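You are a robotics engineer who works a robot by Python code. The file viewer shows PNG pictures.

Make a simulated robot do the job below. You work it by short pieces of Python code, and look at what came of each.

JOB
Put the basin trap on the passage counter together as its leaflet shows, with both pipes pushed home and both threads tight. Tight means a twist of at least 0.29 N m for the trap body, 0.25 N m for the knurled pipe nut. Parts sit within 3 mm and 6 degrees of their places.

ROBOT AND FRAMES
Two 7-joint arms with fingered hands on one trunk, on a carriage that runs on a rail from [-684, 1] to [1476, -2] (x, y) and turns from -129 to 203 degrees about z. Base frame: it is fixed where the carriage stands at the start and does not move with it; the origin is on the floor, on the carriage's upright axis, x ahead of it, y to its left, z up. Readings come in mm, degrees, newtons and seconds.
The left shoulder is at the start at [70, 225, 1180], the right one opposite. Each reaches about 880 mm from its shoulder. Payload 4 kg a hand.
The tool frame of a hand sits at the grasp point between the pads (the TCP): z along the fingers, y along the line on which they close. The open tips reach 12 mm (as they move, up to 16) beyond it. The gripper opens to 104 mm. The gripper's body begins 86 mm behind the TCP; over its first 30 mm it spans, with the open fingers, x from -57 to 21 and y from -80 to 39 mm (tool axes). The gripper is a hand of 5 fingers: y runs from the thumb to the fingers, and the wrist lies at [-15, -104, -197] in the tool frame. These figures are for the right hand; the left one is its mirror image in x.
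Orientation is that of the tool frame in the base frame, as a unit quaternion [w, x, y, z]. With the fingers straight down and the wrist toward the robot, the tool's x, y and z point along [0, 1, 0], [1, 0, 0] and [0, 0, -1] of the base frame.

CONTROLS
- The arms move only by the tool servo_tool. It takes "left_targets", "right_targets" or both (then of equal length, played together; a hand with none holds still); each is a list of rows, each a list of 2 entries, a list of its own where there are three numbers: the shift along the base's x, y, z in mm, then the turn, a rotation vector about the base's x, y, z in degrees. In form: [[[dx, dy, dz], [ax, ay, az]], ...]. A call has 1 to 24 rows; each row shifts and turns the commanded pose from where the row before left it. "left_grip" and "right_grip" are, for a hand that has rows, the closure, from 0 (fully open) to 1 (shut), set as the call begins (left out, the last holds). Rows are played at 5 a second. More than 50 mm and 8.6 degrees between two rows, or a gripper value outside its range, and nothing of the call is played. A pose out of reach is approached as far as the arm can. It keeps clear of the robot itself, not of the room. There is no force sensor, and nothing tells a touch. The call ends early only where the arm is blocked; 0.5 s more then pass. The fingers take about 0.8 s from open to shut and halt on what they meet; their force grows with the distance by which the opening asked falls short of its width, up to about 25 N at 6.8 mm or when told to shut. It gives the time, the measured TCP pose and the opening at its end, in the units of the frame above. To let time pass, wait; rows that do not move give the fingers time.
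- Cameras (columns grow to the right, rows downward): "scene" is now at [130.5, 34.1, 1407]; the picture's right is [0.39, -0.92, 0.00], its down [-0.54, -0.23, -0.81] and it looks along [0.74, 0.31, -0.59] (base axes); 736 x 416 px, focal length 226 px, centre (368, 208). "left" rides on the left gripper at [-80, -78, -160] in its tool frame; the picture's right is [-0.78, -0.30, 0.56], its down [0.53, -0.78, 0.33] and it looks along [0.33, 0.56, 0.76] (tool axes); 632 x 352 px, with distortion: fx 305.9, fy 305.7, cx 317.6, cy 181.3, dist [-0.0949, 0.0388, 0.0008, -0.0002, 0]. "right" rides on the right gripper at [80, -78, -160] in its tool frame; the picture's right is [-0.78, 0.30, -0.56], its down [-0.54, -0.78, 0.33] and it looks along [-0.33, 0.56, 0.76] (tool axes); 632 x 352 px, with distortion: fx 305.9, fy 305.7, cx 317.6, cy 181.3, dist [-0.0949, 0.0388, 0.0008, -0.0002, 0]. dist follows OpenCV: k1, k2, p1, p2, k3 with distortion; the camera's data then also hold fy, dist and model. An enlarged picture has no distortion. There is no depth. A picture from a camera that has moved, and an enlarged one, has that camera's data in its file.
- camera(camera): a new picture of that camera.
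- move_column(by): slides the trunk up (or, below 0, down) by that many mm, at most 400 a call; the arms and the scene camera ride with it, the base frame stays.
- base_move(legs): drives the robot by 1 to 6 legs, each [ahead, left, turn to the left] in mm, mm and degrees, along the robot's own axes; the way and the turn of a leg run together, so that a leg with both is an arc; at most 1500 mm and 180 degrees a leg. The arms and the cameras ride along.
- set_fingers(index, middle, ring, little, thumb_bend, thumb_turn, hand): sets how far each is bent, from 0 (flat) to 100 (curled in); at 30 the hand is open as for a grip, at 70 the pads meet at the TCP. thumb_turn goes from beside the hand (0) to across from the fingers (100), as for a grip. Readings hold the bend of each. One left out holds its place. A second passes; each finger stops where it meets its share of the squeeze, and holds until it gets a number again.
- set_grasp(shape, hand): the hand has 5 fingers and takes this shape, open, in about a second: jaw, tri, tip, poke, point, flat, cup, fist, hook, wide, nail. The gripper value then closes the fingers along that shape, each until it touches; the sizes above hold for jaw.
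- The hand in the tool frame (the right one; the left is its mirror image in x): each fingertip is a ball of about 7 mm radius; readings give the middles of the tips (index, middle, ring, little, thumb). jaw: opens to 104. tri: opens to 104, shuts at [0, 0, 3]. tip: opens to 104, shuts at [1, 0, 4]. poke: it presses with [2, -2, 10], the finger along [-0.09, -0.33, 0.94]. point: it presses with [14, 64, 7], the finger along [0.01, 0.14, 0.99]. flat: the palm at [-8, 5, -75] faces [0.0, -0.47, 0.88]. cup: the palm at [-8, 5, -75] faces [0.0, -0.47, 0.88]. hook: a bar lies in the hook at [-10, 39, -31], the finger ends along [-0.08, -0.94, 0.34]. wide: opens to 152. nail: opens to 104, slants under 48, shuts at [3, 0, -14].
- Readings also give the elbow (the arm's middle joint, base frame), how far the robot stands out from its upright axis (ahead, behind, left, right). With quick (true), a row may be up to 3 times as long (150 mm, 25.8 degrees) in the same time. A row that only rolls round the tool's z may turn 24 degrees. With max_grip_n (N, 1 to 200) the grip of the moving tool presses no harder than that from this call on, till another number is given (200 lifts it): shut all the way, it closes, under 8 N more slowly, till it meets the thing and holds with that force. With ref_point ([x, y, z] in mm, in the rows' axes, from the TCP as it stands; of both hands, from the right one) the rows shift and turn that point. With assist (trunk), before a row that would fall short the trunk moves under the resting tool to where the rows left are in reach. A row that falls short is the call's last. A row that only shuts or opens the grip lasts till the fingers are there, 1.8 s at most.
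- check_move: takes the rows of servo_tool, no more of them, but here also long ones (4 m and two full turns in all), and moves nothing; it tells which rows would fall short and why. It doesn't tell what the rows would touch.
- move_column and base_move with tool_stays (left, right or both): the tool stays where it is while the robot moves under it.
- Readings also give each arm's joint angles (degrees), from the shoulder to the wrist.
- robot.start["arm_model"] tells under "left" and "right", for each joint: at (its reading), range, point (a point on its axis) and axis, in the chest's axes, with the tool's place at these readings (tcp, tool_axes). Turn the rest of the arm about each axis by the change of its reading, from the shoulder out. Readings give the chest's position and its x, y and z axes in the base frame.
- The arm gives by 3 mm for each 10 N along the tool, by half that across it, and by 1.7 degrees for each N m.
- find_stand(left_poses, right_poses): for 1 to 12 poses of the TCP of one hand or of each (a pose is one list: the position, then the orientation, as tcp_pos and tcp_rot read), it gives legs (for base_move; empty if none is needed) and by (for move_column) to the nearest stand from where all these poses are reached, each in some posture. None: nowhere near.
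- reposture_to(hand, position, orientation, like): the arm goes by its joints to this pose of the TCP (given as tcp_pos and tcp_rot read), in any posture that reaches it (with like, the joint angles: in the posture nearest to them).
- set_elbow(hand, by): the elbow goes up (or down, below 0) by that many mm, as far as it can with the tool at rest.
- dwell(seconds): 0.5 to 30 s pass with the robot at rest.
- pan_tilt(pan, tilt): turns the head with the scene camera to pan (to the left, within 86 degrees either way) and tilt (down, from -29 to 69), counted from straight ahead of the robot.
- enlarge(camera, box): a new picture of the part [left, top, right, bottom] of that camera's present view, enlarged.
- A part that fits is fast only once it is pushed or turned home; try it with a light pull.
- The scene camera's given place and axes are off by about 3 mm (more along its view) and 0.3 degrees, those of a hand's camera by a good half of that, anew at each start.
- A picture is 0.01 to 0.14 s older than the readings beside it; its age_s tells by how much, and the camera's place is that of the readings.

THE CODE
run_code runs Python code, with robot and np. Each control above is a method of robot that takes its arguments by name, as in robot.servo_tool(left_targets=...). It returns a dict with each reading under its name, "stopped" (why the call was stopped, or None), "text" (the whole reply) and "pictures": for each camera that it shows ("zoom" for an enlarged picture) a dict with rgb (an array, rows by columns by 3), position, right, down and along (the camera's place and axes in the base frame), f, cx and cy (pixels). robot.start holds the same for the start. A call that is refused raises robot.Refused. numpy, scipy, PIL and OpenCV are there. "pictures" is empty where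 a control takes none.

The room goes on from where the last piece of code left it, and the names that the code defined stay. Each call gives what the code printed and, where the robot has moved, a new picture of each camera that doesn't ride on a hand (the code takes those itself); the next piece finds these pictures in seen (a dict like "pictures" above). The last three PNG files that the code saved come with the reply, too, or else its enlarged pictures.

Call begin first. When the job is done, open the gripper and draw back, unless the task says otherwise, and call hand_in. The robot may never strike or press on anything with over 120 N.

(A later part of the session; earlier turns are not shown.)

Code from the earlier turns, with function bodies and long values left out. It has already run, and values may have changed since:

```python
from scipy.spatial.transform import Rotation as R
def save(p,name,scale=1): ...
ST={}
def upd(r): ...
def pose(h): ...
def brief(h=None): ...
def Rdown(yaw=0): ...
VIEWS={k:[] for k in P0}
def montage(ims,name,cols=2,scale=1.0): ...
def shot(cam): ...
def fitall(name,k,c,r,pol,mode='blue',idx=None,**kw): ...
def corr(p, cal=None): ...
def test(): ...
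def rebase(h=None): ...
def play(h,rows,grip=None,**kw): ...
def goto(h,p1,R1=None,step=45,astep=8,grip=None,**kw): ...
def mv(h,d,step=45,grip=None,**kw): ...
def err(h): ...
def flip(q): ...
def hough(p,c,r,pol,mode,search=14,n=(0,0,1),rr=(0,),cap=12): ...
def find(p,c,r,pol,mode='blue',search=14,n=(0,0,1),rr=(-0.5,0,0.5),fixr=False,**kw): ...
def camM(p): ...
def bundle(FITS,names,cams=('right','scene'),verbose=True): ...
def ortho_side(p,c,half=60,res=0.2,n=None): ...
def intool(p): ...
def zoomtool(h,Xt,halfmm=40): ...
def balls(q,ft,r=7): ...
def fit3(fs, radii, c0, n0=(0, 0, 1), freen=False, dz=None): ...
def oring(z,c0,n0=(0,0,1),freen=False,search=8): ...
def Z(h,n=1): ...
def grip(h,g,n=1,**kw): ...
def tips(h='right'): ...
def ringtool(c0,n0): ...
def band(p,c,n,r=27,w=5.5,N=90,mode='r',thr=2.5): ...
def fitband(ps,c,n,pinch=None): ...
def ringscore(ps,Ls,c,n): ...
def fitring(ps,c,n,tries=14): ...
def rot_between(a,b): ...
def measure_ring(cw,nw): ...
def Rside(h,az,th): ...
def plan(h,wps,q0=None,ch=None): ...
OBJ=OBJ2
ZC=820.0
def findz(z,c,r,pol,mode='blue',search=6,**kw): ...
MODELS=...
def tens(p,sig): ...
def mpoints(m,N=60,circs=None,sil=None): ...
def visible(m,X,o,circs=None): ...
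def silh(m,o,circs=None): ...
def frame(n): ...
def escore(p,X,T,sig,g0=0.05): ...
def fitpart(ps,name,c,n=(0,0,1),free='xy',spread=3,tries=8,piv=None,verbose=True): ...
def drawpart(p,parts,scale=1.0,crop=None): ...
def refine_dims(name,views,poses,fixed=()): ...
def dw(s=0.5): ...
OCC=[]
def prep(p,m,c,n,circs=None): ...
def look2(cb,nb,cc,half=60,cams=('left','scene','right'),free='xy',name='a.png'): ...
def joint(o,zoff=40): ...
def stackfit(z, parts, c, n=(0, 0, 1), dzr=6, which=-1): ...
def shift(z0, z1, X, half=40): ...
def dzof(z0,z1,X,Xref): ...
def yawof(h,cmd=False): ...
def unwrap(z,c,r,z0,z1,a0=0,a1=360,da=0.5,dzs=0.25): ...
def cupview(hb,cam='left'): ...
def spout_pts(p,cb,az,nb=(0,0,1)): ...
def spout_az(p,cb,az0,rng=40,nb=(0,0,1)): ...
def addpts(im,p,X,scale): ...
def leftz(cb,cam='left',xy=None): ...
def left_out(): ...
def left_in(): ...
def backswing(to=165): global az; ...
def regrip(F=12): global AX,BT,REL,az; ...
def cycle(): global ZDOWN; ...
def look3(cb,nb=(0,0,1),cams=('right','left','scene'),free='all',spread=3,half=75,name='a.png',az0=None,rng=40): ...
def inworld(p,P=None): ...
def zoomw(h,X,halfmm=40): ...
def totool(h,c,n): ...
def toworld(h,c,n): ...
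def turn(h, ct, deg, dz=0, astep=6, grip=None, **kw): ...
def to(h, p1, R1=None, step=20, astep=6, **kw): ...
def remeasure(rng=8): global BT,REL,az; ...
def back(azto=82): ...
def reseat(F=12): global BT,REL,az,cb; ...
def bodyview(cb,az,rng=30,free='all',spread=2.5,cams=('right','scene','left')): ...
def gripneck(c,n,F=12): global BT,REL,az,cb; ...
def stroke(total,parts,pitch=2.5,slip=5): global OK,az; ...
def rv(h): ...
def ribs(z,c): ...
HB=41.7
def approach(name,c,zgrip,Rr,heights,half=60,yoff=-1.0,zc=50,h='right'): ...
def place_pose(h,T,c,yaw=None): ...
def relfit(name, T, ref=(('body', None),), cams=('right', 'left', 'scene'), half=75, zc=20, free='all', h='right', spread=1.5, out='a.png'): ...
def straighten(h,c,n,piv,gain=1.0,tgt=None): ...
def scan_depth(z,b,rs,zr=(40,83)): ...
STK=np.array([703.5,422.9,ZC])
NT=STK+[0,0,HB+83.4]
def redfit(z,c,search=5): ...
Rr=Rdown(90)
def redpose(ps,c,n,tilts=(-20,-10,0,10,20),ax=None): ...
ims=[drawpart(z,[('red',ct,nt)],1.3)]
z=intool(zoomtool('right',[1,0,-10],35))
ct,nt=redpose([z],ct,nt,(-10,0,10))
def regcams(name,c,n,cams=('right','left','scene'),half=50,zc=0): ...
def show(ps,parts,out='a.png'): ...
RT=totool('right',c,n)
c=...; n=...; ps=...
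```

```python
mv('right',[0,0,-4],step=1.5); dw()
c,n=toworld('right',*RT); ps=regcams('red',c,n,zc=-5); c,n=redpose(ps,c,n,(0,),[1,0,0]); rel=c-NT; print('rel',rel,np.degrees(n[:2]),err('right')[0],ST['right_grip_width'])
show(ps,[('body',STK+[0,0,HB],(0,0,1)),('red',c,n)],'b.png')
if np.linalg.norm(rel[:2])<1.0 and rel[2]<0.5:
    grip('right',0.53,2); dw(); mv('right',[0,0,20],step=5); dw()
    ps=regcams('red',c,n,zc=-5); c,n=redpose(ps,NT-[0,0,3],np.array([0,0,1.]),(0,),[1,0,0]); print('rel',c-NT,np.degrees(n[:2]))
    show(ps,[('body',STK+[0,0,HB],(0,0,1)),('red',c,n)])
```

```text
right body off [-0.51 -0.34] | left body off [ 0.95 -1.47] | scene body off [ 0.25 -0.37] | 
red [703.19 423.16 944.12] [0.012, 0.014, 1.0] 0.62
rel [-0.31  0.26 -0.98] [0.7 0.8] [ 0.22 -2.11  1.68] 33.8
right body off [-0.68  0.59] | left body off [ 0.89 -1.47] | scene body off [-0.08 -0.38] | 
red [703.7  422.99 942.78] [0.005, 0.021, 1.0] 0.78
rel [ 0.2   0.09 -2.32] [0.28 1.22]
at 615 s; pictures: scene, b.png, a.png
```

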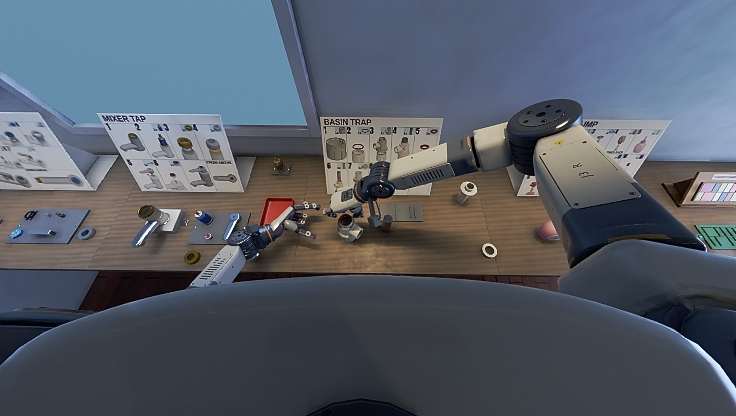

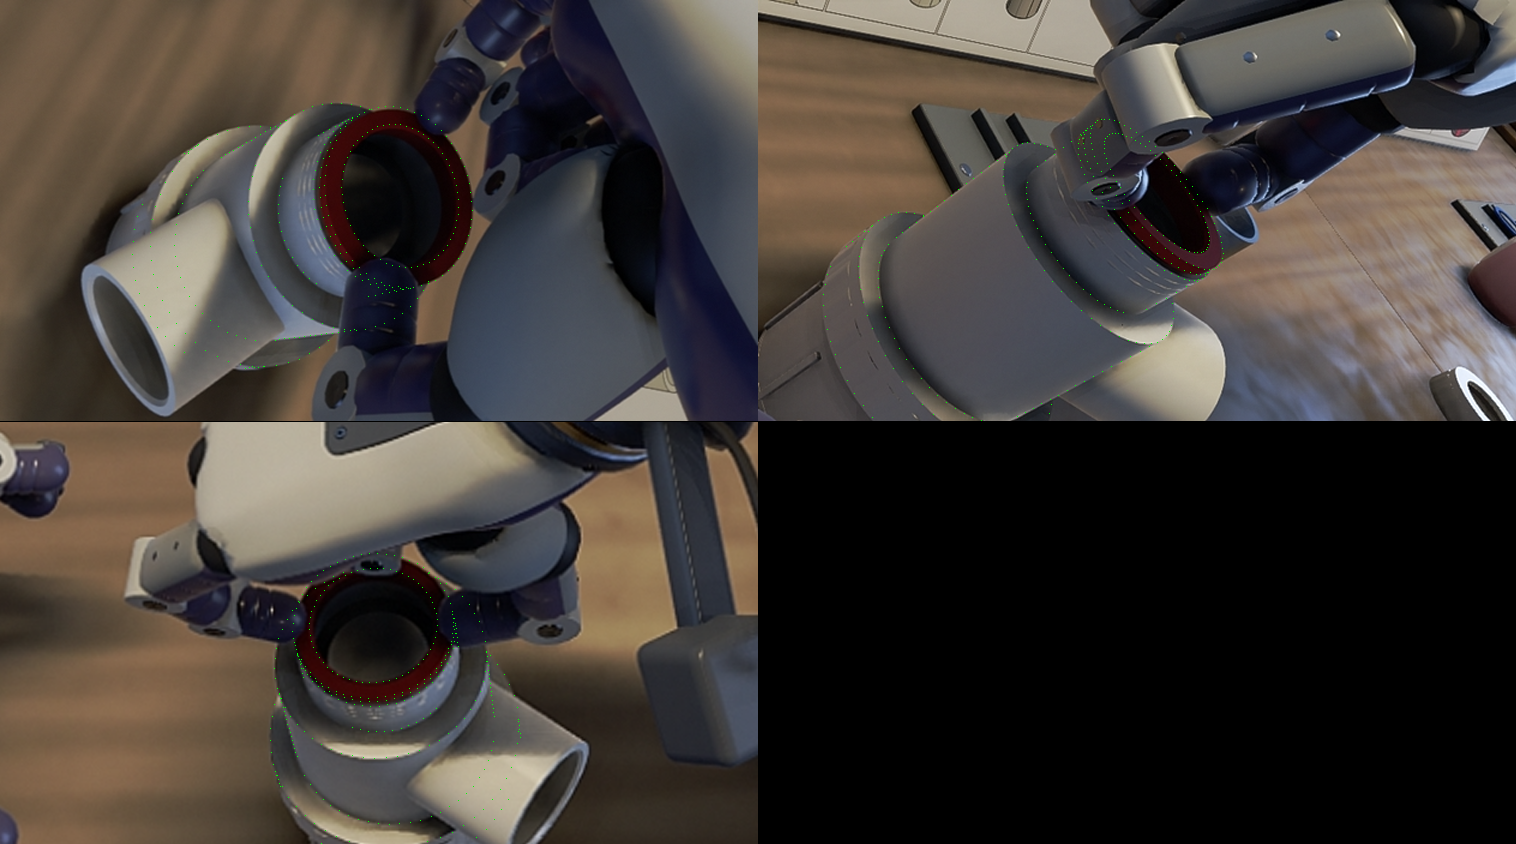

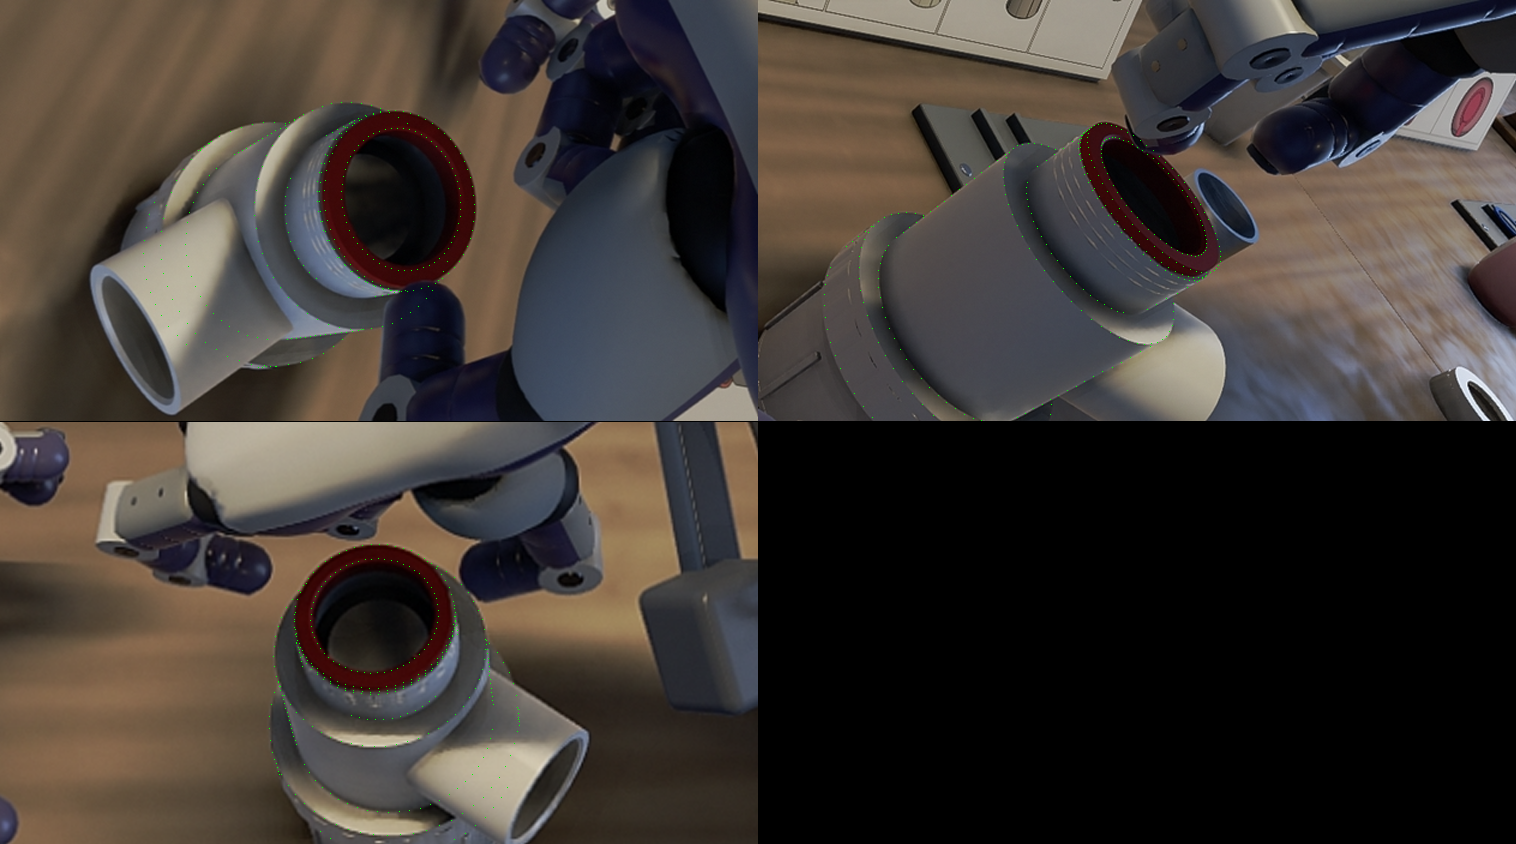

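```python
MODELS['pipe']=dict(circ=[[89.2,16.0],[89.2,14.2],[0,16.0]],sol=lambda c:[(0,c[0][0],c[0][1])])
MODELS['bodyw']=dict(circ=[[86.3,21.4],[86.3,17.0],[83.6,21.45],[65.6,21.2],[65.6,29],[16,28.9],[16.4,36],[0,35.8]],sol=lambda c:[(c[3][0],c[0][0],c[0][1]),(c[5][0],c[4][0],c[4][1]),(0,c[6][0],c[6][1])])
MODELS['body0']=MODELS['body']; MODELS['body']=MODELS['bodyw']
PIPE=np.array([*OBJ['inlet'][:2],ZC]); OCC.clear()
vp=[corr(v) for v in VIEWS['inlet'] if v['cam']=='left']; pp_=[fitpart(v,'pipe',PIPE,tries=2,spread=1,verbose=False) for v in vp]; refine_dims('pipe',vp,pp_,fixed=(0,))
mv('right',[0,0,30],step=15); Rr=Rdown(80); to('right',PIPE+[0,0,170],Rr)
upd(robot.set_grasp(shape='tri',hand='right')); grip('right',0.42,2)
c,ims=approach('pipe',PIPE,80,Rr,(60,25,0),yoff=-1.5)
if c is not None:
    n=np.array([0,0,1.]); d=c+[0,0,80]-toworld('right',np.array([0,-1.5,0]),n)[0]; print(d)
    if np.linalg.norm(d[:2])>1.2: mv('right',[d[0]*0.6,d[1]*0.6,0])
    grip('right',1.0,1,max_grip_n=14); dw(); print(ST['right_grip_width'],tips()[[0,1,4]].tolist())
    mv('right',[0,0,20],step=6); dw()
    z=zoomw('right',c+[0,0,70],60); c,n=fitpart(z,'pipe',c+[0,0,20],free='all',spread=2,tries=4); ims.append(drawpart(z,[('pipe',c,n)],1.2)); PT_=totool('right',c,n); print(PT_,ST['right_grip_width'])
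montage(ims,'a.png',2)
```

```text
1 [89.2 14.2] -> (np.float64(0.779146007811147), array([89.45, 14.2 ]))
2 [ 0. 16.] -> (np.float64(0.7713316150830146), array([-1.25, 15.  ]))
pipe at [846.56 446.6  820.  ] n [0.0, 0.0, 1.0] score 0.62
pipe at [846.23 447.02 820.  ] n [0.0, 0.0, 1.0] score 0.64
pipe at [847.13 446.15 820.  ] n [0.0, 0.0, 1.0] score 0.64
in tool [-1.88 -1.74 80.4 ]
[ 0.85  1.21 -0.41]
24.0 [[7.9, 17.2, 4.2], [-8.0, 17.5, 4.4], [0.8, -22.3, 2.7]]
pipe at [849.77 444.1  839.32] n [-0.009, 0.041, 0.999] score 0.62
(array([ 2.01, -2.84, 81.11]), array([-0.03,  0.01, -1.  ])) 24.5
at 630 s; pictures: scene, a.png
```

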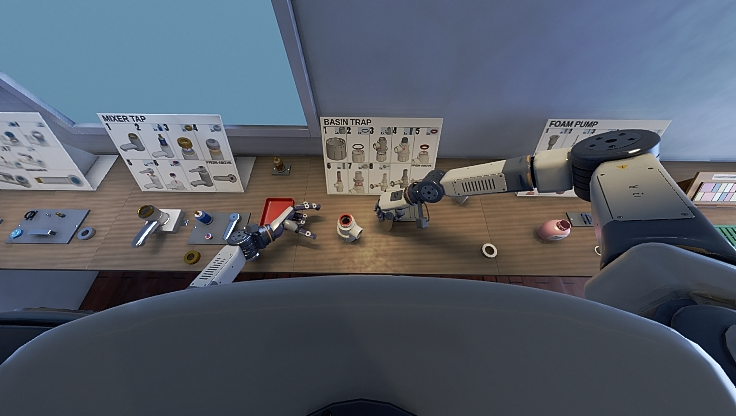

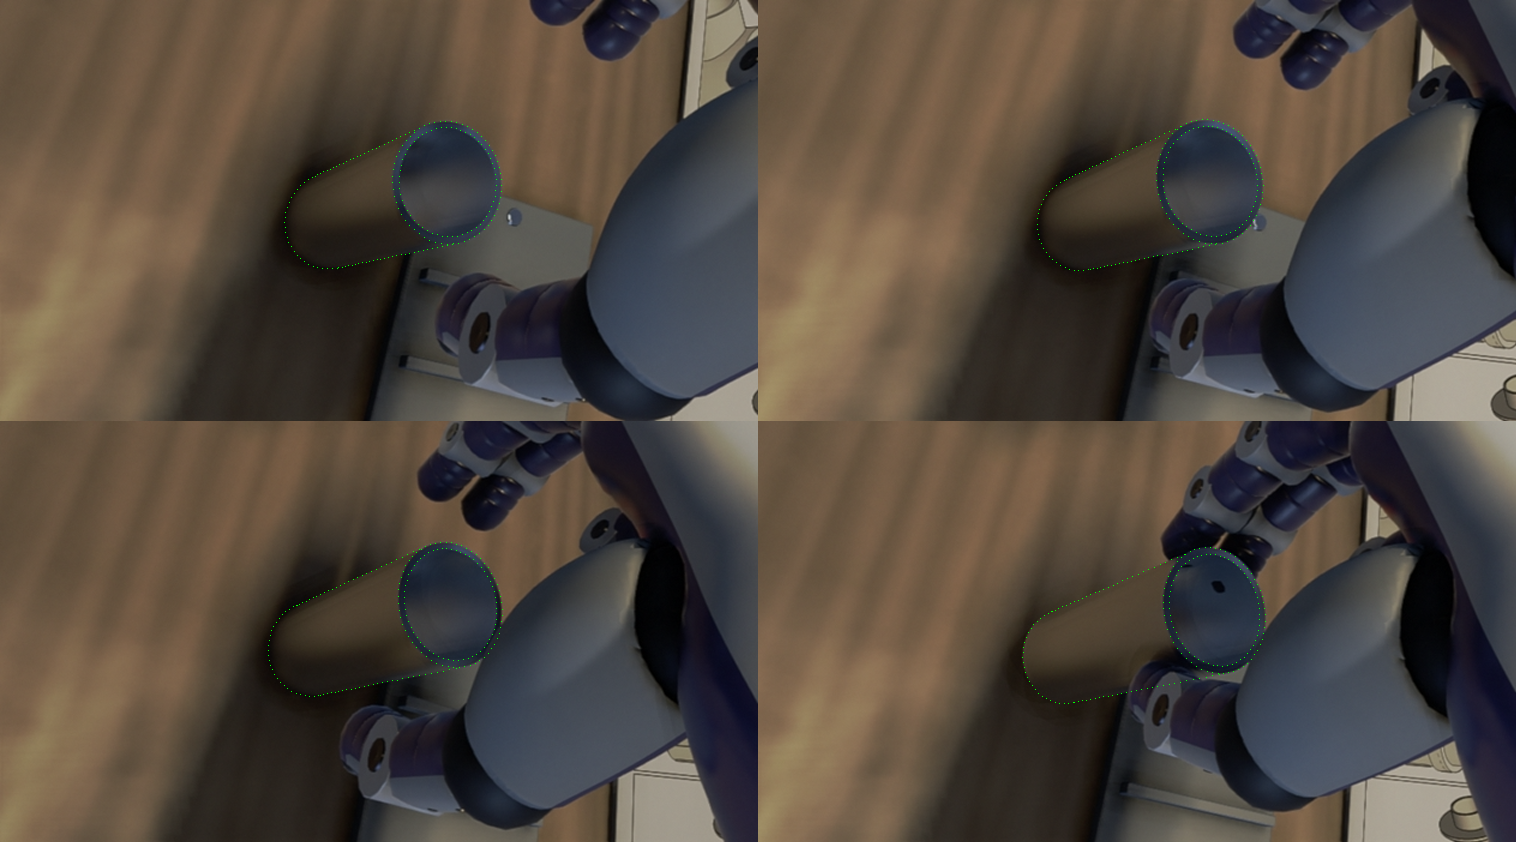

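```python
WT=NT+[0,0,2.9]
mv('right',[0,0,130],step=25)
p1,R1=place_pose('right',PT_,WT+[0,0,14],80); to('right',p1,R1,step=20); dw()
c,n=relfit('pipe',PT_,half=80); PT_=totool('right',c,n); print(PT_)
```

```text
right body off [-0.11 -0.35] | left body off [ 0.85 -1.75] | scene body off [ 0.16 -0.54] | 
pipe at [699.28 424.46 963.81] n [0.019, -0.035, 0.999] score 0.66
rel to neck top [-4.22  1.56 18.71] tilt [ 1.1  -1.98]
(array([-0.62, -2.05, 81.53]), array([-0., -0., -1.]))
at 634 s; pictures: scene, a.png
```

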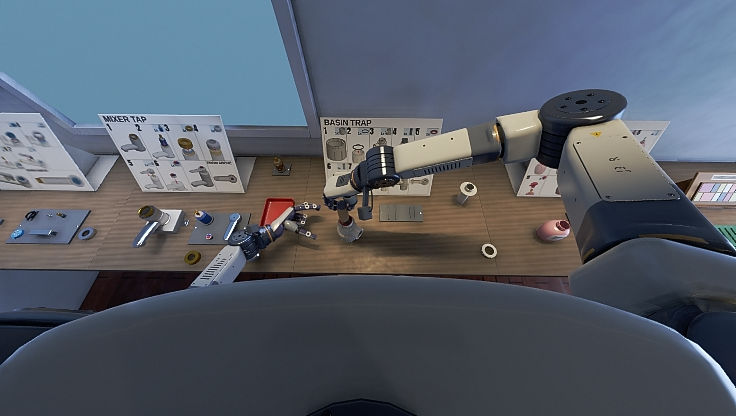

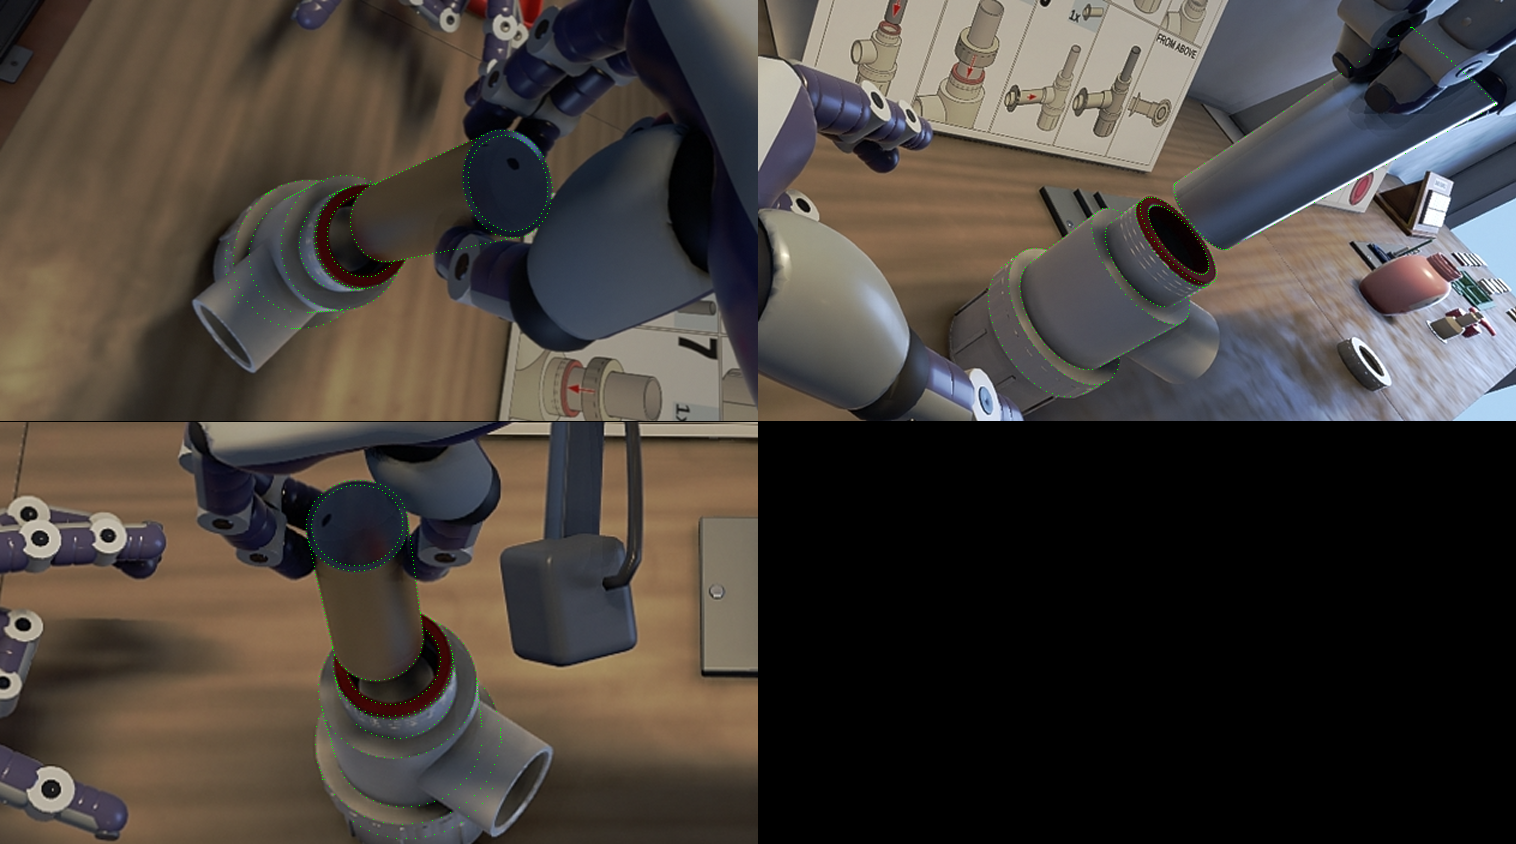

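```python
straighten('right',c,n,0,1.0,NT); mv('right',[0,0,-7],step=3); dw()
for k in range(5):
    c,n=relfit('pipe',PT_,half=75,spread=1); rel=c-WT; print('   rel',rel,err('right')[0])
    if np.linalg.norm(rel[:2])<0.5 and rel[2]<3.5: break
    if k<4: mv('right',[-0.55*rel[0],-0.55*rel[1],min(0,max(2.2-rel[2],-4))],step=2); dw()
```

```text
right body off [ 0.15 -0.87] | left body off [ 0.76 -1.67] | scene body off [-0.04 -0.37] | 
pipe at [703.15 422.53 956.11] n [-0.002, -0.005, 1.0] score 0.64
rel to neck top [-0.35 -0.37 11.01] tilt [-0.09 -0.27]
   rel [-0.35 -0.37  8.11] [ 1.13 -1.78 -1.43]
right body off [-0.48  0.27] | left body off [ 0.77 -1.6 ] | scene body off [ 0.14 -0.73] | 
pipe at [704.07 421.82 951.89] n [-0.002, -0.007, 1.0] score 0.67
rel to neck top [ 0.57 -1.08  6.79] tilt [-0.11 -0.39]
   rel [ 0.57 -1.08  3.89] [ 1.54 -2.19 -0.73]
right body off [ 0.25 -0.53] | left body off [ 0.58 -1.77] | scene body off [-0.03 -0.64] | 
pipe at [704.08 423.79 950.15] n [0.002, -0.018, 1.0] score 0.66
rel to neck top [0.58 0.89 5.05] tilt [ 0.11 -1.05]
   rel [0.58 0.89 2.15] [ 2.06 -1.78 -3.34]
right body off [ 0.22 -0.42] | left body off [ 0.59 -1.68] | scene body off [-0.03 -0.63] | 
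pipe at [704.1  423.69 950.12] n [0.001, -0.017, 1.0] score 0.66
rel to neck top [0.6  0.79 5.02] tilt [ 0.03 -0.96]
   rel [0.6  0.79 2.12] [ 2.38 -1.19 -3.34]
right body off [-0.05 -1.19] | left body off [ 0.59 -1.73] | scene body off [ 0.   -0.72] | 
pipe at [703.22 422.23 949.88] n [-0.002, -0.009, 1.0] score 0.67
rel to neck top [-0.28 -0.67  4.78] tilt [-0.14 -0.5 ]
   rel [-0.28 -0.67  1.88] [ 1.41 -2.55 -3.04]
at 641 s; pictures: scene, a.png
```

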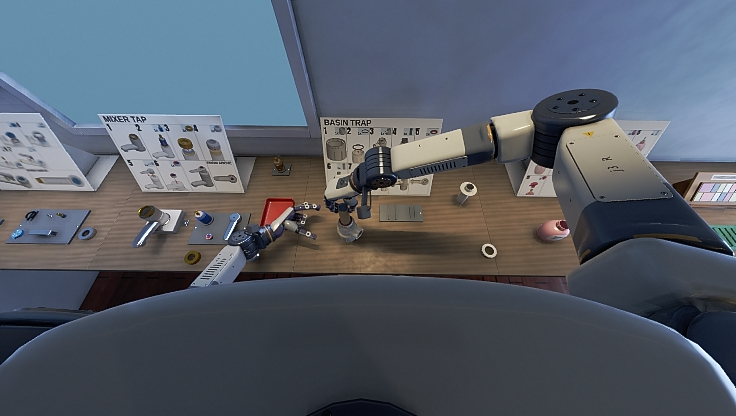

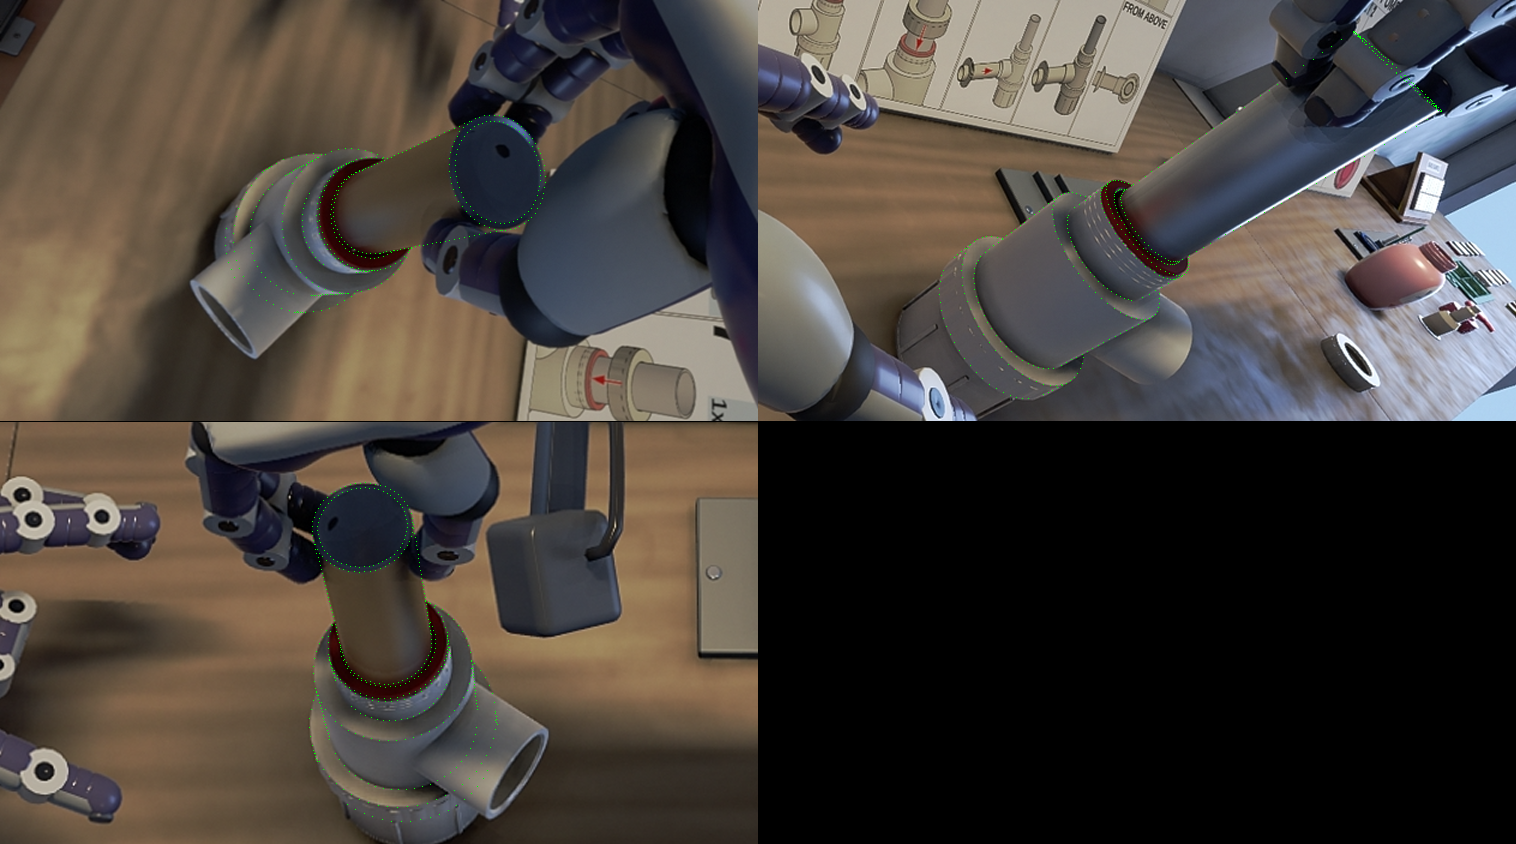

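```python
rebase('right'); zc0=c[2]; zt0=pose('right')[0][2]; tot=0
for k in range(7):
    mv('right',[0.05,0.1 if k==0 else 0,-2.5],step=1.5); dw(); tot+=2.5
    c,n=relfit('pipe',PT_,half=75,spread=1.2); PT_=totool('right',c,n); print('   cmd',tot,'moved %.1f'%(zc0-c[2]),'errz',err('right')[0],'tool',PT_[0],ST['right_grip_width'])
    if tot-(zc0-c[2])>4.5 or np.degrees(np.linalg.norm(n[:2]))>4: break
```

```text
right body off [1.04 0.37] | left body off [ 0.77 -1.64] | scene body off [ 0.17 -0.67] | 
pipe at [703.51 423.25 947.89] n [0.004, -0.015, 1.0] score 0.66
rel to neck top [0.01 0.35 2.79] tilt [ 0.22 -0.86]
   cmd 2.5 moved 2.0 errz [2.05 1.7  1.4 ] tool [-1.41 -0.06 80.62] 22.8
right body off [0.1  0.17] | left body off [ 0.86 -1.93] | scene body off [ 0.2  -0.69] | 
pipe at [703.64 423.29 946.93] n [0.004, -0.017, 1.0] score 0.66
rel to neck top [0.14 0.39 1.83] tilt [ 0.23 -0.96]
   cmd 5.0 moved 3.0 errz [1.3 1.5 2.9] tool [-1.78 -0.83 80.59] 22.8
right body off [-1.11 -1.31] | left body off [ 0.7  -1.75] | scene body off [ 0.18 -0.82] | 
pipe at [702.83 423.4  943.45] n [-0.002, -0.005, 1.0] score 0.67
rel to neck top [-0.67  0.5  -1.65] tilt [-0.13 -0.29]
   cmd 7.5 moved 6.4 errz [-1.05  1.    2.5 ] tool [-2.64 -2.19 81.18] 22.8
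right body off [0.19 0.55] | left body off [ 0.73 -1.97] | scene body off [-0.08 -0.62] | 
pipe at [702.98 422.08 940.64] n [-0.001, -0.002, 1.0] score 0.67
rel to neck top [-0.52 -0.82 -4.46] tilt [-0.06 -0.14]
   cmd 10.0 moved 9.2 errz [0.4 1.8 2. ] tool [-0.31 -1.22 80.98] 22.8
right body off [0.98 0.15] | left body off [ 0.67 -2.02] | scene body off [-0.02 -0.8 ] | 
pipe at [703.   422.36 939.54] n [-0.001, -0.006, 1.0] score 0.66
rel to neck top [-0.5  -0.54 -5.56] tilt [-0.03 -0.35]
   cmd 12.5 moved 10.3 errz [0.85 1.7  2.4 ] tool [-0.61 -0.7  79.98] 22.8
right body off [-0.38 -1.04] | left body off [ 0.7  -1.78] | scene body off [ 0.1  -0.79] | 
pipe at [703.54 422.29 936.19] n [-0.007, -0.005, 1.0] score 0.65
rel to neck top [ 0.04 -0.61 -8.91] tilt [-0.41 -0.27]
   cmd 15.0 moved 13.7 errz [-0.3  0.4  2.1] tool [-2.1  -2.1  80.55] 22.9
right body off [-0.51  0.3 ] | left body off [ 0.64 -1.98] | scene body off [ 0.13 -0.82] | 
pipe at [703.71 422.25 933.69] n [-0.012, 0.002, 1.0] score 0.66
rel to neck top [  0.21  -0.65 -11.41] tilt [-0.67  0.1 ]
   cmd 17.5 moved 16.2 errz [-0.45  1.7   2.3 ] tool [-0.83 -2.58 80.76] 22.9
at 649 s; pictures: scene, a.png
```

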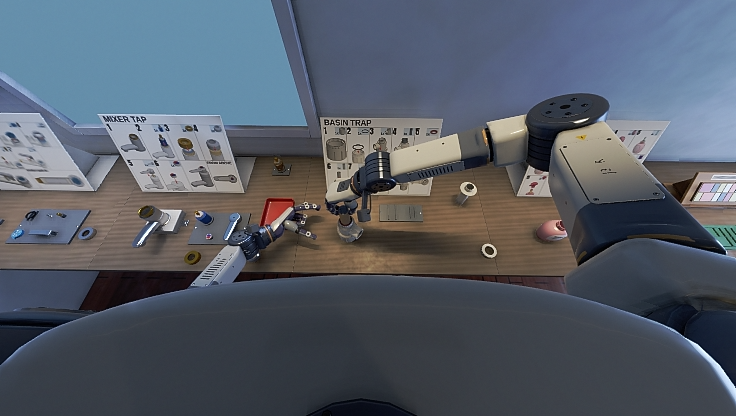

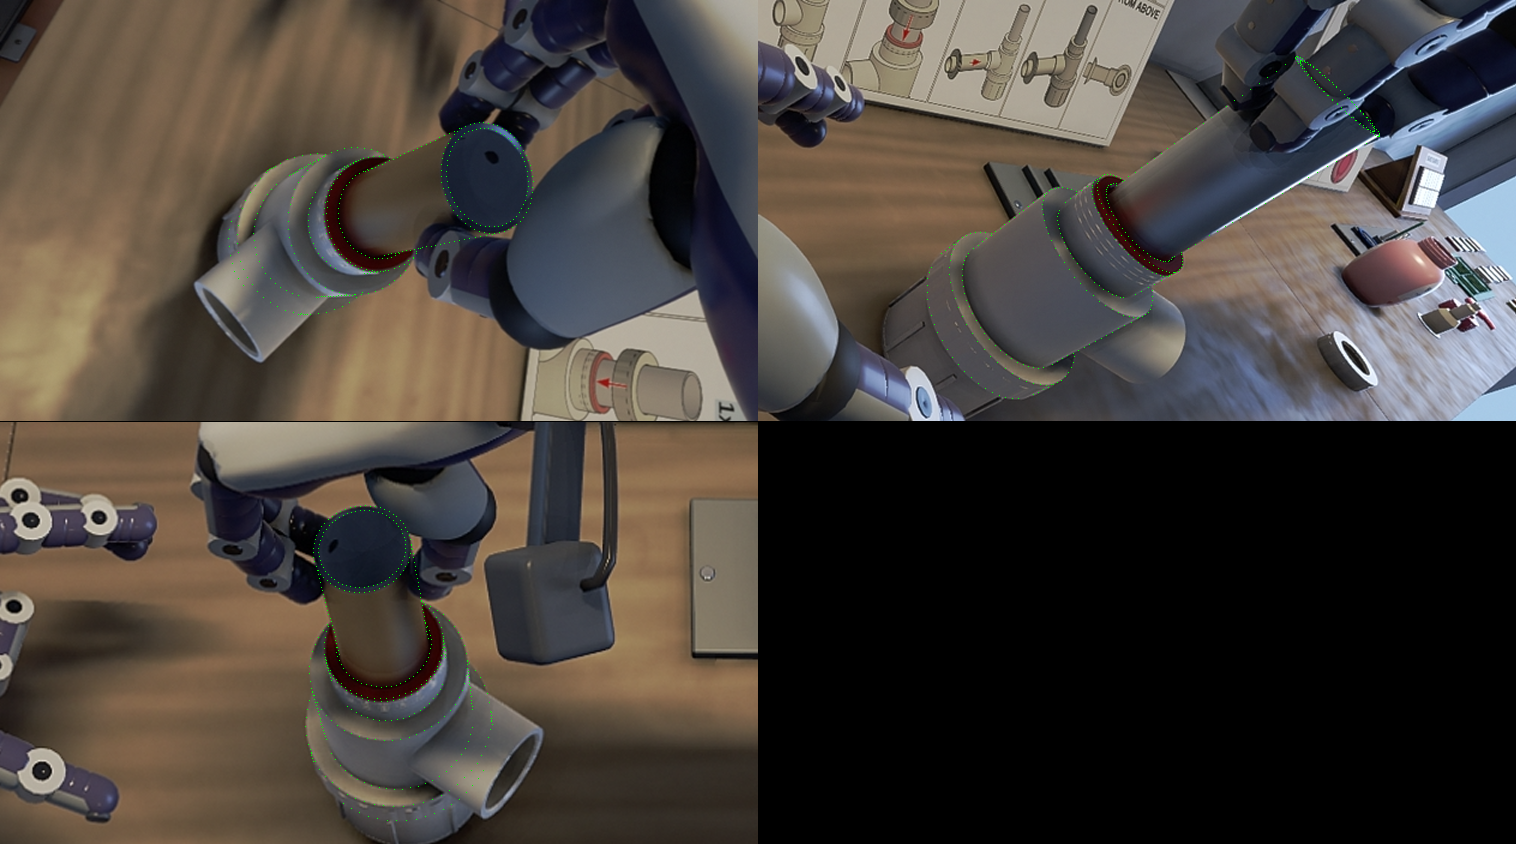

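```python
grip('right',1.0,1,max_grip_n=25)
for k in range(6):
    mv('right',[0,0,-2],step=1.5); dw(); tot+=2
    c,n=relfit('pipe',PT_,half=75,spread=1.2); PT_=totool('right',c,n); print('   cmd',tot,'moved %.1f'%(zc0-c[2]),'errz',err('right')[0],'tool',PT_[0],ST['right_grip_width'])
    if tot-(zc0-c[2])>8.5 or np.degrees(np.linalg.norm(n[:2]))>4: break
```

```text
right body off [0.77 0.37] | left body off [ 0.83 -1.93] | scene body off [ 0.12 -0.73] | 
pipe at [703.72 422.99 931.65] n [-0.019, -0.004, 1.0] score 0.66
rel to neck top [  0.22   0.09 -13.45] tilt [-1.1  -0.23]
   cmd 19.5 moved 18.2 errz [0.85 2.4  2.5 ] tool [-0.65 -1.31 80.97] 20.5
right body off [ 0.57 -0.79] | left body off [ 0.47 -1.9 ] | scene body off [-0.03 -1.04] | 
pipe at [703.47 422.69 931.29] n [-0.018, 0.0, 1.0] score 0.65
rel to neck top [ -0.03  -0.21 -13.81] tilt [-1.04  0.02]
   cmd 21.5 moved 18.6 errz [0.25 1.3  3.7 ] tool [-1.27 -1.54 80.54] 20.3
right body off [ 0.5  -0.75] | left body off [ 0.42 -1.98] | scene body off [-0.15 -0.78] | 
pipe at [703.   423.15 931.2 ] n [-0.012, -0.003, 1.0] score 0.65
rel to neck top [ -0.5    0.25 -13.9 ] tilt [-0.69 -0.18]
   cmd 23.5 moved 18.7 errz [0.15 1.3  5.6 ] tool [-1.66 -1.1  80.52] 19.3
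right body off [ 0.34 -0.99] | left body off [-0.18 -3.03] | scene body off [-0.22 -0.93] | 
pipe at [702.94 423.64 931.43] n [-0.0, -0.008, 1.0] score 0.62
rel to neck top [ -0.56   0.74 -13.67] tilt [-0.   -0.47]
   cmd 25.5 moved 18.4 errz [0.05 1.5  5.  ] tool [-1.99 -1.56 77.68] 19.3
right body off [-1.25 -0.8 ] | left body off [-0.56 -2.85] | scene body off [-0.7  -0.62] | 
pipe at [702.96 423.32 931.62] n [-0.008, -0.002, 1.0] score 0.64
rel to neck top [ -0.54   0.42 -13.48] tilt [-0.47 -0.09]
   cmd 27.5 moved 18.3 errz [-1.45  1.3   9.2 ] tool [-2.14 -3.06 79.71] 19.3
at 655 s; pictures: scene, a.png
```

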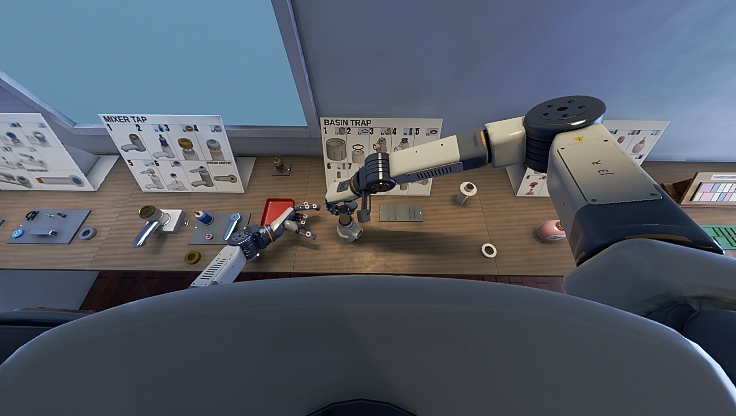

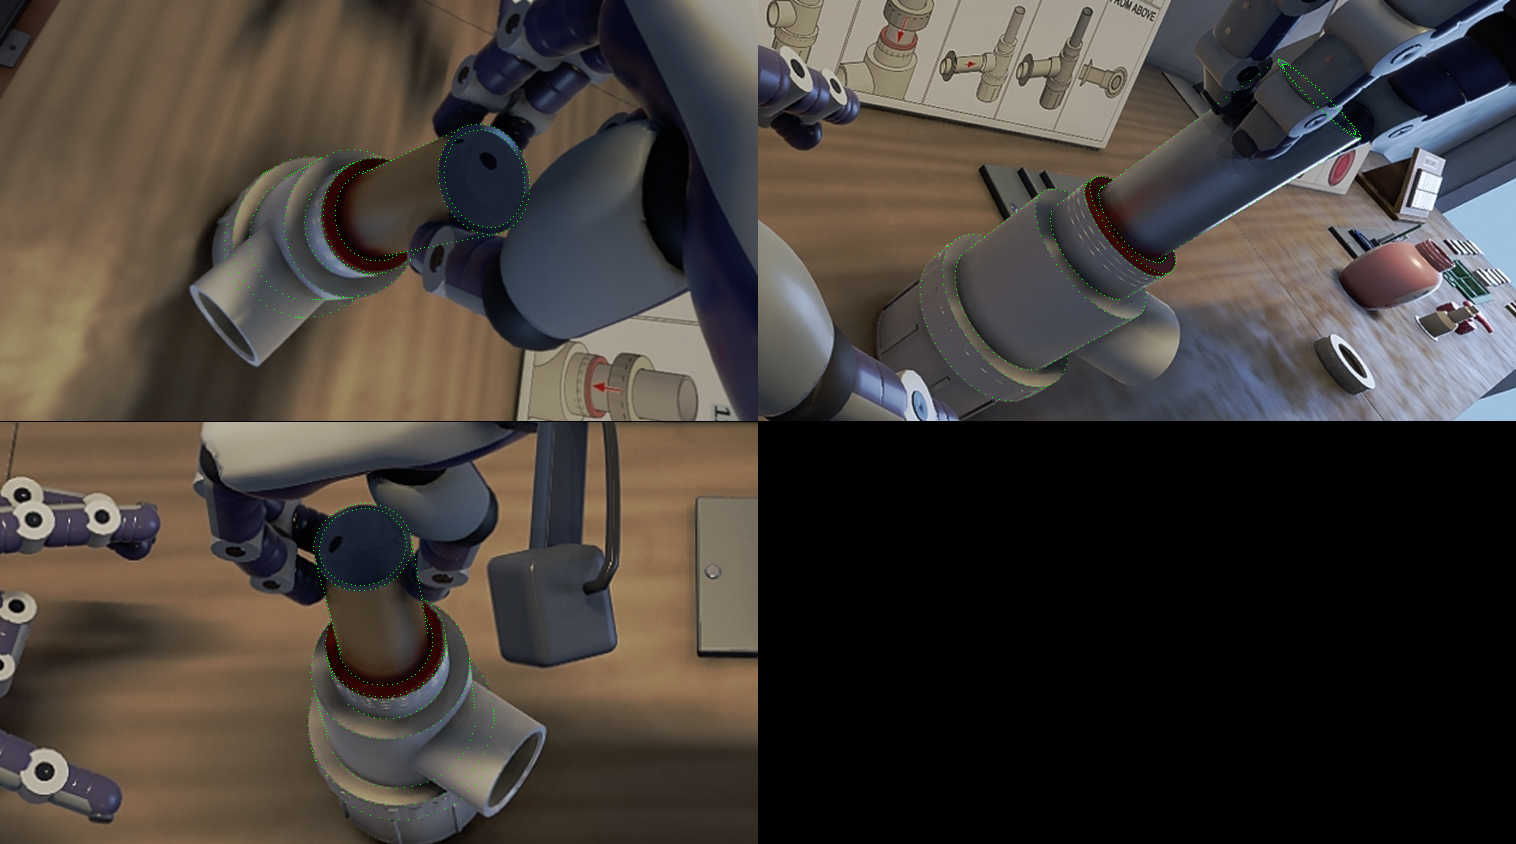

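```python
mv('right',[0,0,-3],step=1.5); dw()
c,n=relfit('pipe',PT_,half=75,spread=1.2); print(err('right')[0],totool('right',c,n)[0])
mv('right',[0,0,err('right')[0][2]-1.5],step=2); dw(); print(pose('right')[0]); grip('right',0.42,2); dw(); rebase('right'); mv('right',[0,0,30],step=8); dw()
PT_=totool('right',c,n); c,n=relfit('pipe',PT_,half=75,spread=1.2)
```

```text
right body off [-0.65  0.09] | left body off [ 0.82 -1.21] | scene body off [-0.96 -0.76] | 
pipe at [703.02 423.43 931.77] n [-0.011, -0.004, 1.0] score 0.64
rel to neck top [ -0.48   0.53 -13.33] tilt [-0.66 -0.2 ]
[-1.25  1.9  11.4 ] [-1.53 -3.14 78.75]
[ 699.   422.6 1010.6]
right body off [-0.27  0.36] | left body off [ 0.68 -0.91] | scene body off [-0.24 -0.55] | 
pipe at [702.94 423.45 931.63] n [0.005, -0.002, 1.0] score 0.77
rel to neck top [ -0.56   0.55 -13.47] tilt [ 0.29 -0.12]
at 662 s; pictures: scene, a.png
```

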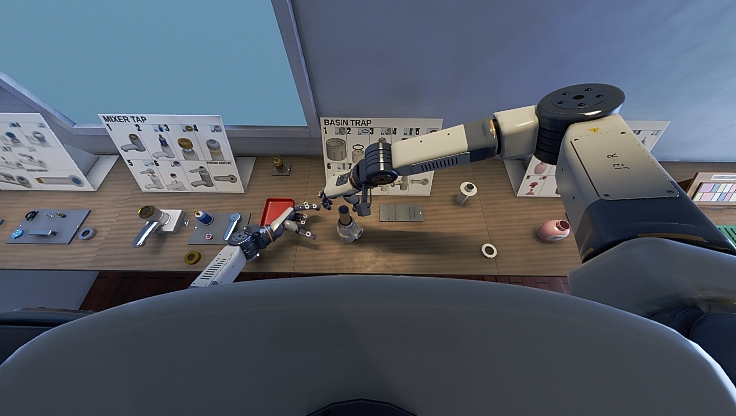

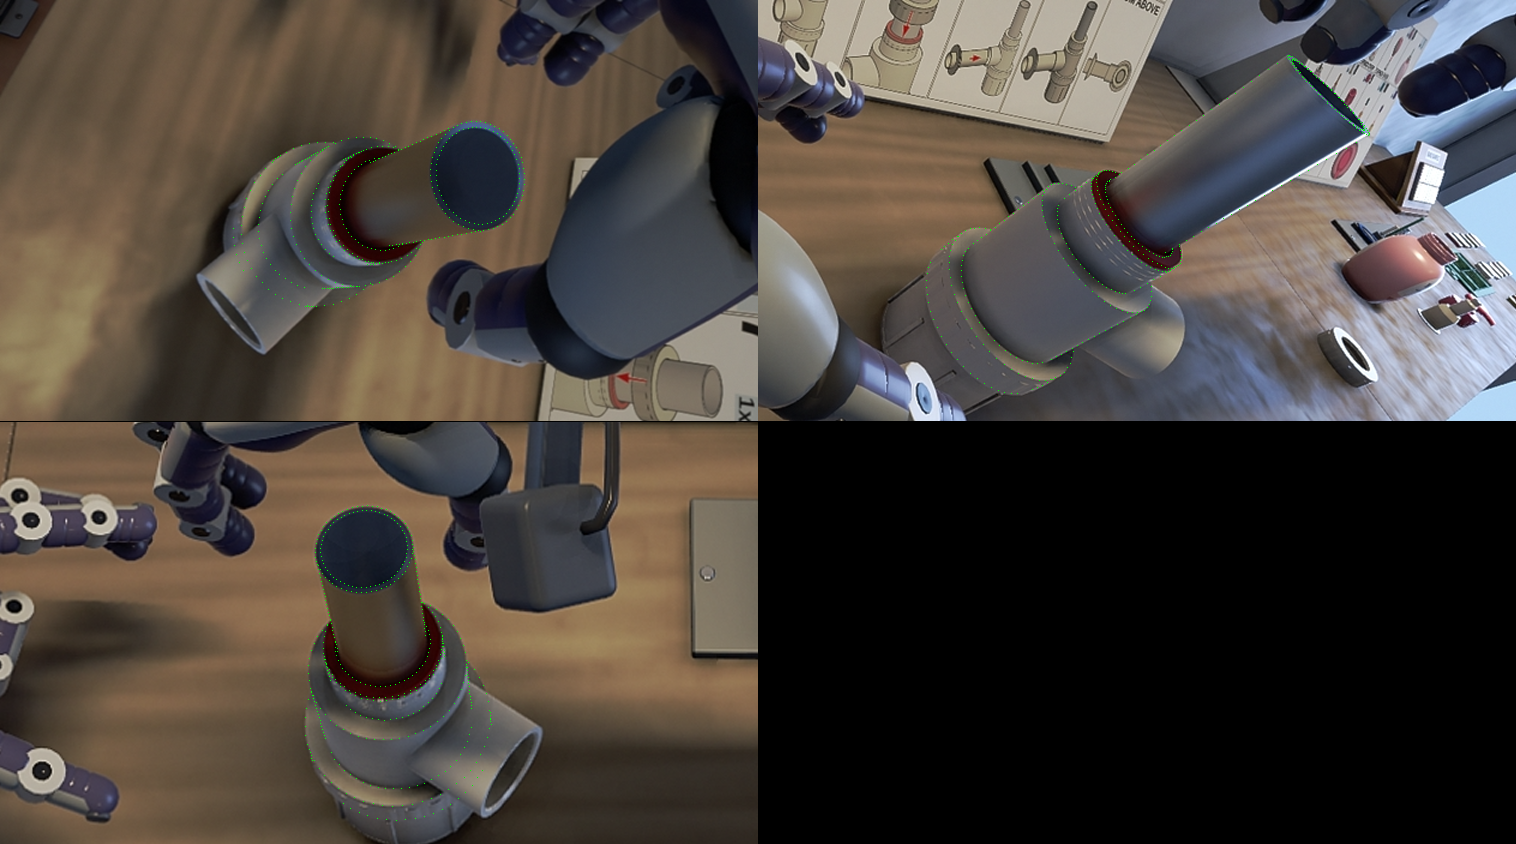

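```python
brief()
for h in ('left','right'):
    print(h, pose(h))
print(MODELS.keys())
```

```text
left pos [596.1 430.6 915.9] x [-0.35 -0.   -0.94] y [ 0.  1. -0.] z [ 0.94 -0.   -0.35] w 94.9 J [-5.9, 30.1, -17.2, 74.5, 126.2, -42.9, -36.0]
right pos [ 700.4  423.  1040.6] x [-0.17 -0.99  0.  ] y [-0.98  0.17 -0.01] z [ 0.01 -0.   -1.  ] w 59.7 J [80.5, 19.9, -113.3, 102.6, 64.8, -31.1, 15.2]
t 662.0 stopped None
left (array([596.1, 430.6, 915.9]), Rotation.from_matrix(array([[-0.35,  0.  ,  0.94],
                            [-0.  ,  1.  , -0.  ],
                            [-0.94, -0.  , -0.35]])))
right (array([ 700.4,  423. , 1040.6]), Rotation.from_matrix(array([[-0.17, -0.98,  0.01],
                            [-0.99,  0.17, -0.  ],
                            [ 0.  , -0.01, -1.  ]])))
dict_keys(['body', 'cup', 'dip', 'red', 'pipe', 'bodyw', 'body0'])
at 662 s; pictures: none, as the robot has not moved
```

```python
to('right',[700,423,1090],step=25); dw()
goto('right',[790,400,1120],step=30); dw(); brief()
p=shot('scene'); save(p['rgb'],'a.png') if False else None
print(MODELS['pipe'],MODELS['body']['circ'])
import os; print(os.getcwd(), os.listdir('.'))
```

```text
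left pos [596.4 430.5 915.9] x [-0.35 -0.   -0.94] y [ 0.  1. -0.] z [ 0.94 -0.   -0.35] w 94.9 J [-5.9, 30.0, -17.2, 74.4, 126.2, -42.9, -36.1]
right pos [ 790.8  399.8 1118.9] x [-0.17 -0.99  0.  ] y [-0.98  0.17 -0.01] z [ 0.01 -0.   -1.  ] w 59.7 J [91.5, 37.7, -114.1, 120.7, 72.9, -33.6, 9.3]
t 665.2 stopped None
{'circ': [[89.2, 16.0], [89.2, 14.2], [0, 16.0]], 'sol': <function <lambda> at 0x7f68761a71a0>} [[86.3, 21.4], [86.3, 17.0], [83.6, 21.45], [65.6, 21.2], [65.6, 29], [16, 28.9], [16.4, 36], [0, 35.8]]
/workdir/runs/start0 ['now.json', '.link', '.new', 'a.png', '.mark', 'c.png', '.shown', 'printed.txt', 'pics', 'b.png']
at 665 s; pictures: scene
```

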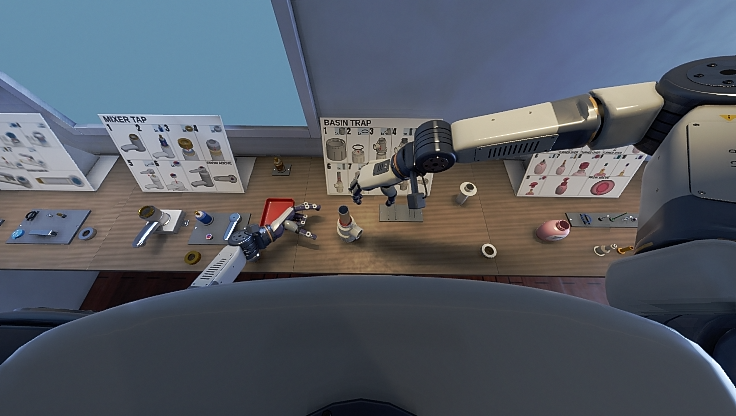

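```python
print({k:v for k,v in ST.items() if 'elbow' in k or 'bend' in k or 'tips' in k or 'finger' in k})
print(tips('right'))
to('left',[570,400,1000],step=25); goto('left',[560,340,1150],step=30); dw()
to('right',[1000,360,1120],Rdown(60),step=35); dw(); brief()
print({k:v for k,v in ST.items() if 'elbow' in k})
z=robot.enlarge(camera='scene',box=[315,112,455,200])['pictures']['zoom']; save(z,'a.png',1.6)
```

```text
{'left_bend': [34.0, 34.0, 95.0, 96.0, 34.0, 98.0], 'left_fingertips': [[-8.6, 53.7, 3.9], [8.1, 54.1, 3.8], [25.0, -6.9, -56.2], [35.9, -7.7, -61.7], [-0.4, -55.0, 3.1]], 'left_elbow': [386.1, 51.4, 1135.2], 'right_bend': [47.0, 47.0, 95.0, 96.0, 48.0, 100.0], 'right_fingertips': [[8.8, 37.5, 3.8], [-8.6, 37.9, 3.9], [-25.0, -7.6, -55.3], [-35.9, -7.6, -62.2], [0.2, -37.8, 3.1]], 'right_elbow': [1191.0, 353.1, 1434.7]}
[[  8.8  37.5   3.8]
 [ -8.6  37.9   3.9]
 [-25.   -7.6 -55.3]
 [-35.9  -7.6 -62.2]
 [  0.2 -37.8   3.1]]
left pos [ 561.2  338.8 1146.3] x [-0.35 -0.   -0.94] y [ 0.  1. -0.] z [ 0.94 -0.   -0.35] w 94.9 J [-45.9, 58.8, 11.8, 125.4, 133.5, -26.0, -14.2]
right pos [ 999.8  356.1 1121.8] x [-0.5  -0.87 -0.01] y [-0.87  0.5   0.01] z [-0.    0.01 -1.  ] w 59.7 J [95.3, 84.0, -121.6, 135.7, 75.6, -34.3, -7.9]
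t 671.3 stopped None
{'left_elbow': [257.2, -49.4, 1297.9], 'right_elbow': [1336.1, 130.4, 1427.9]}
at 671 s; pictures: scene, a.png
```

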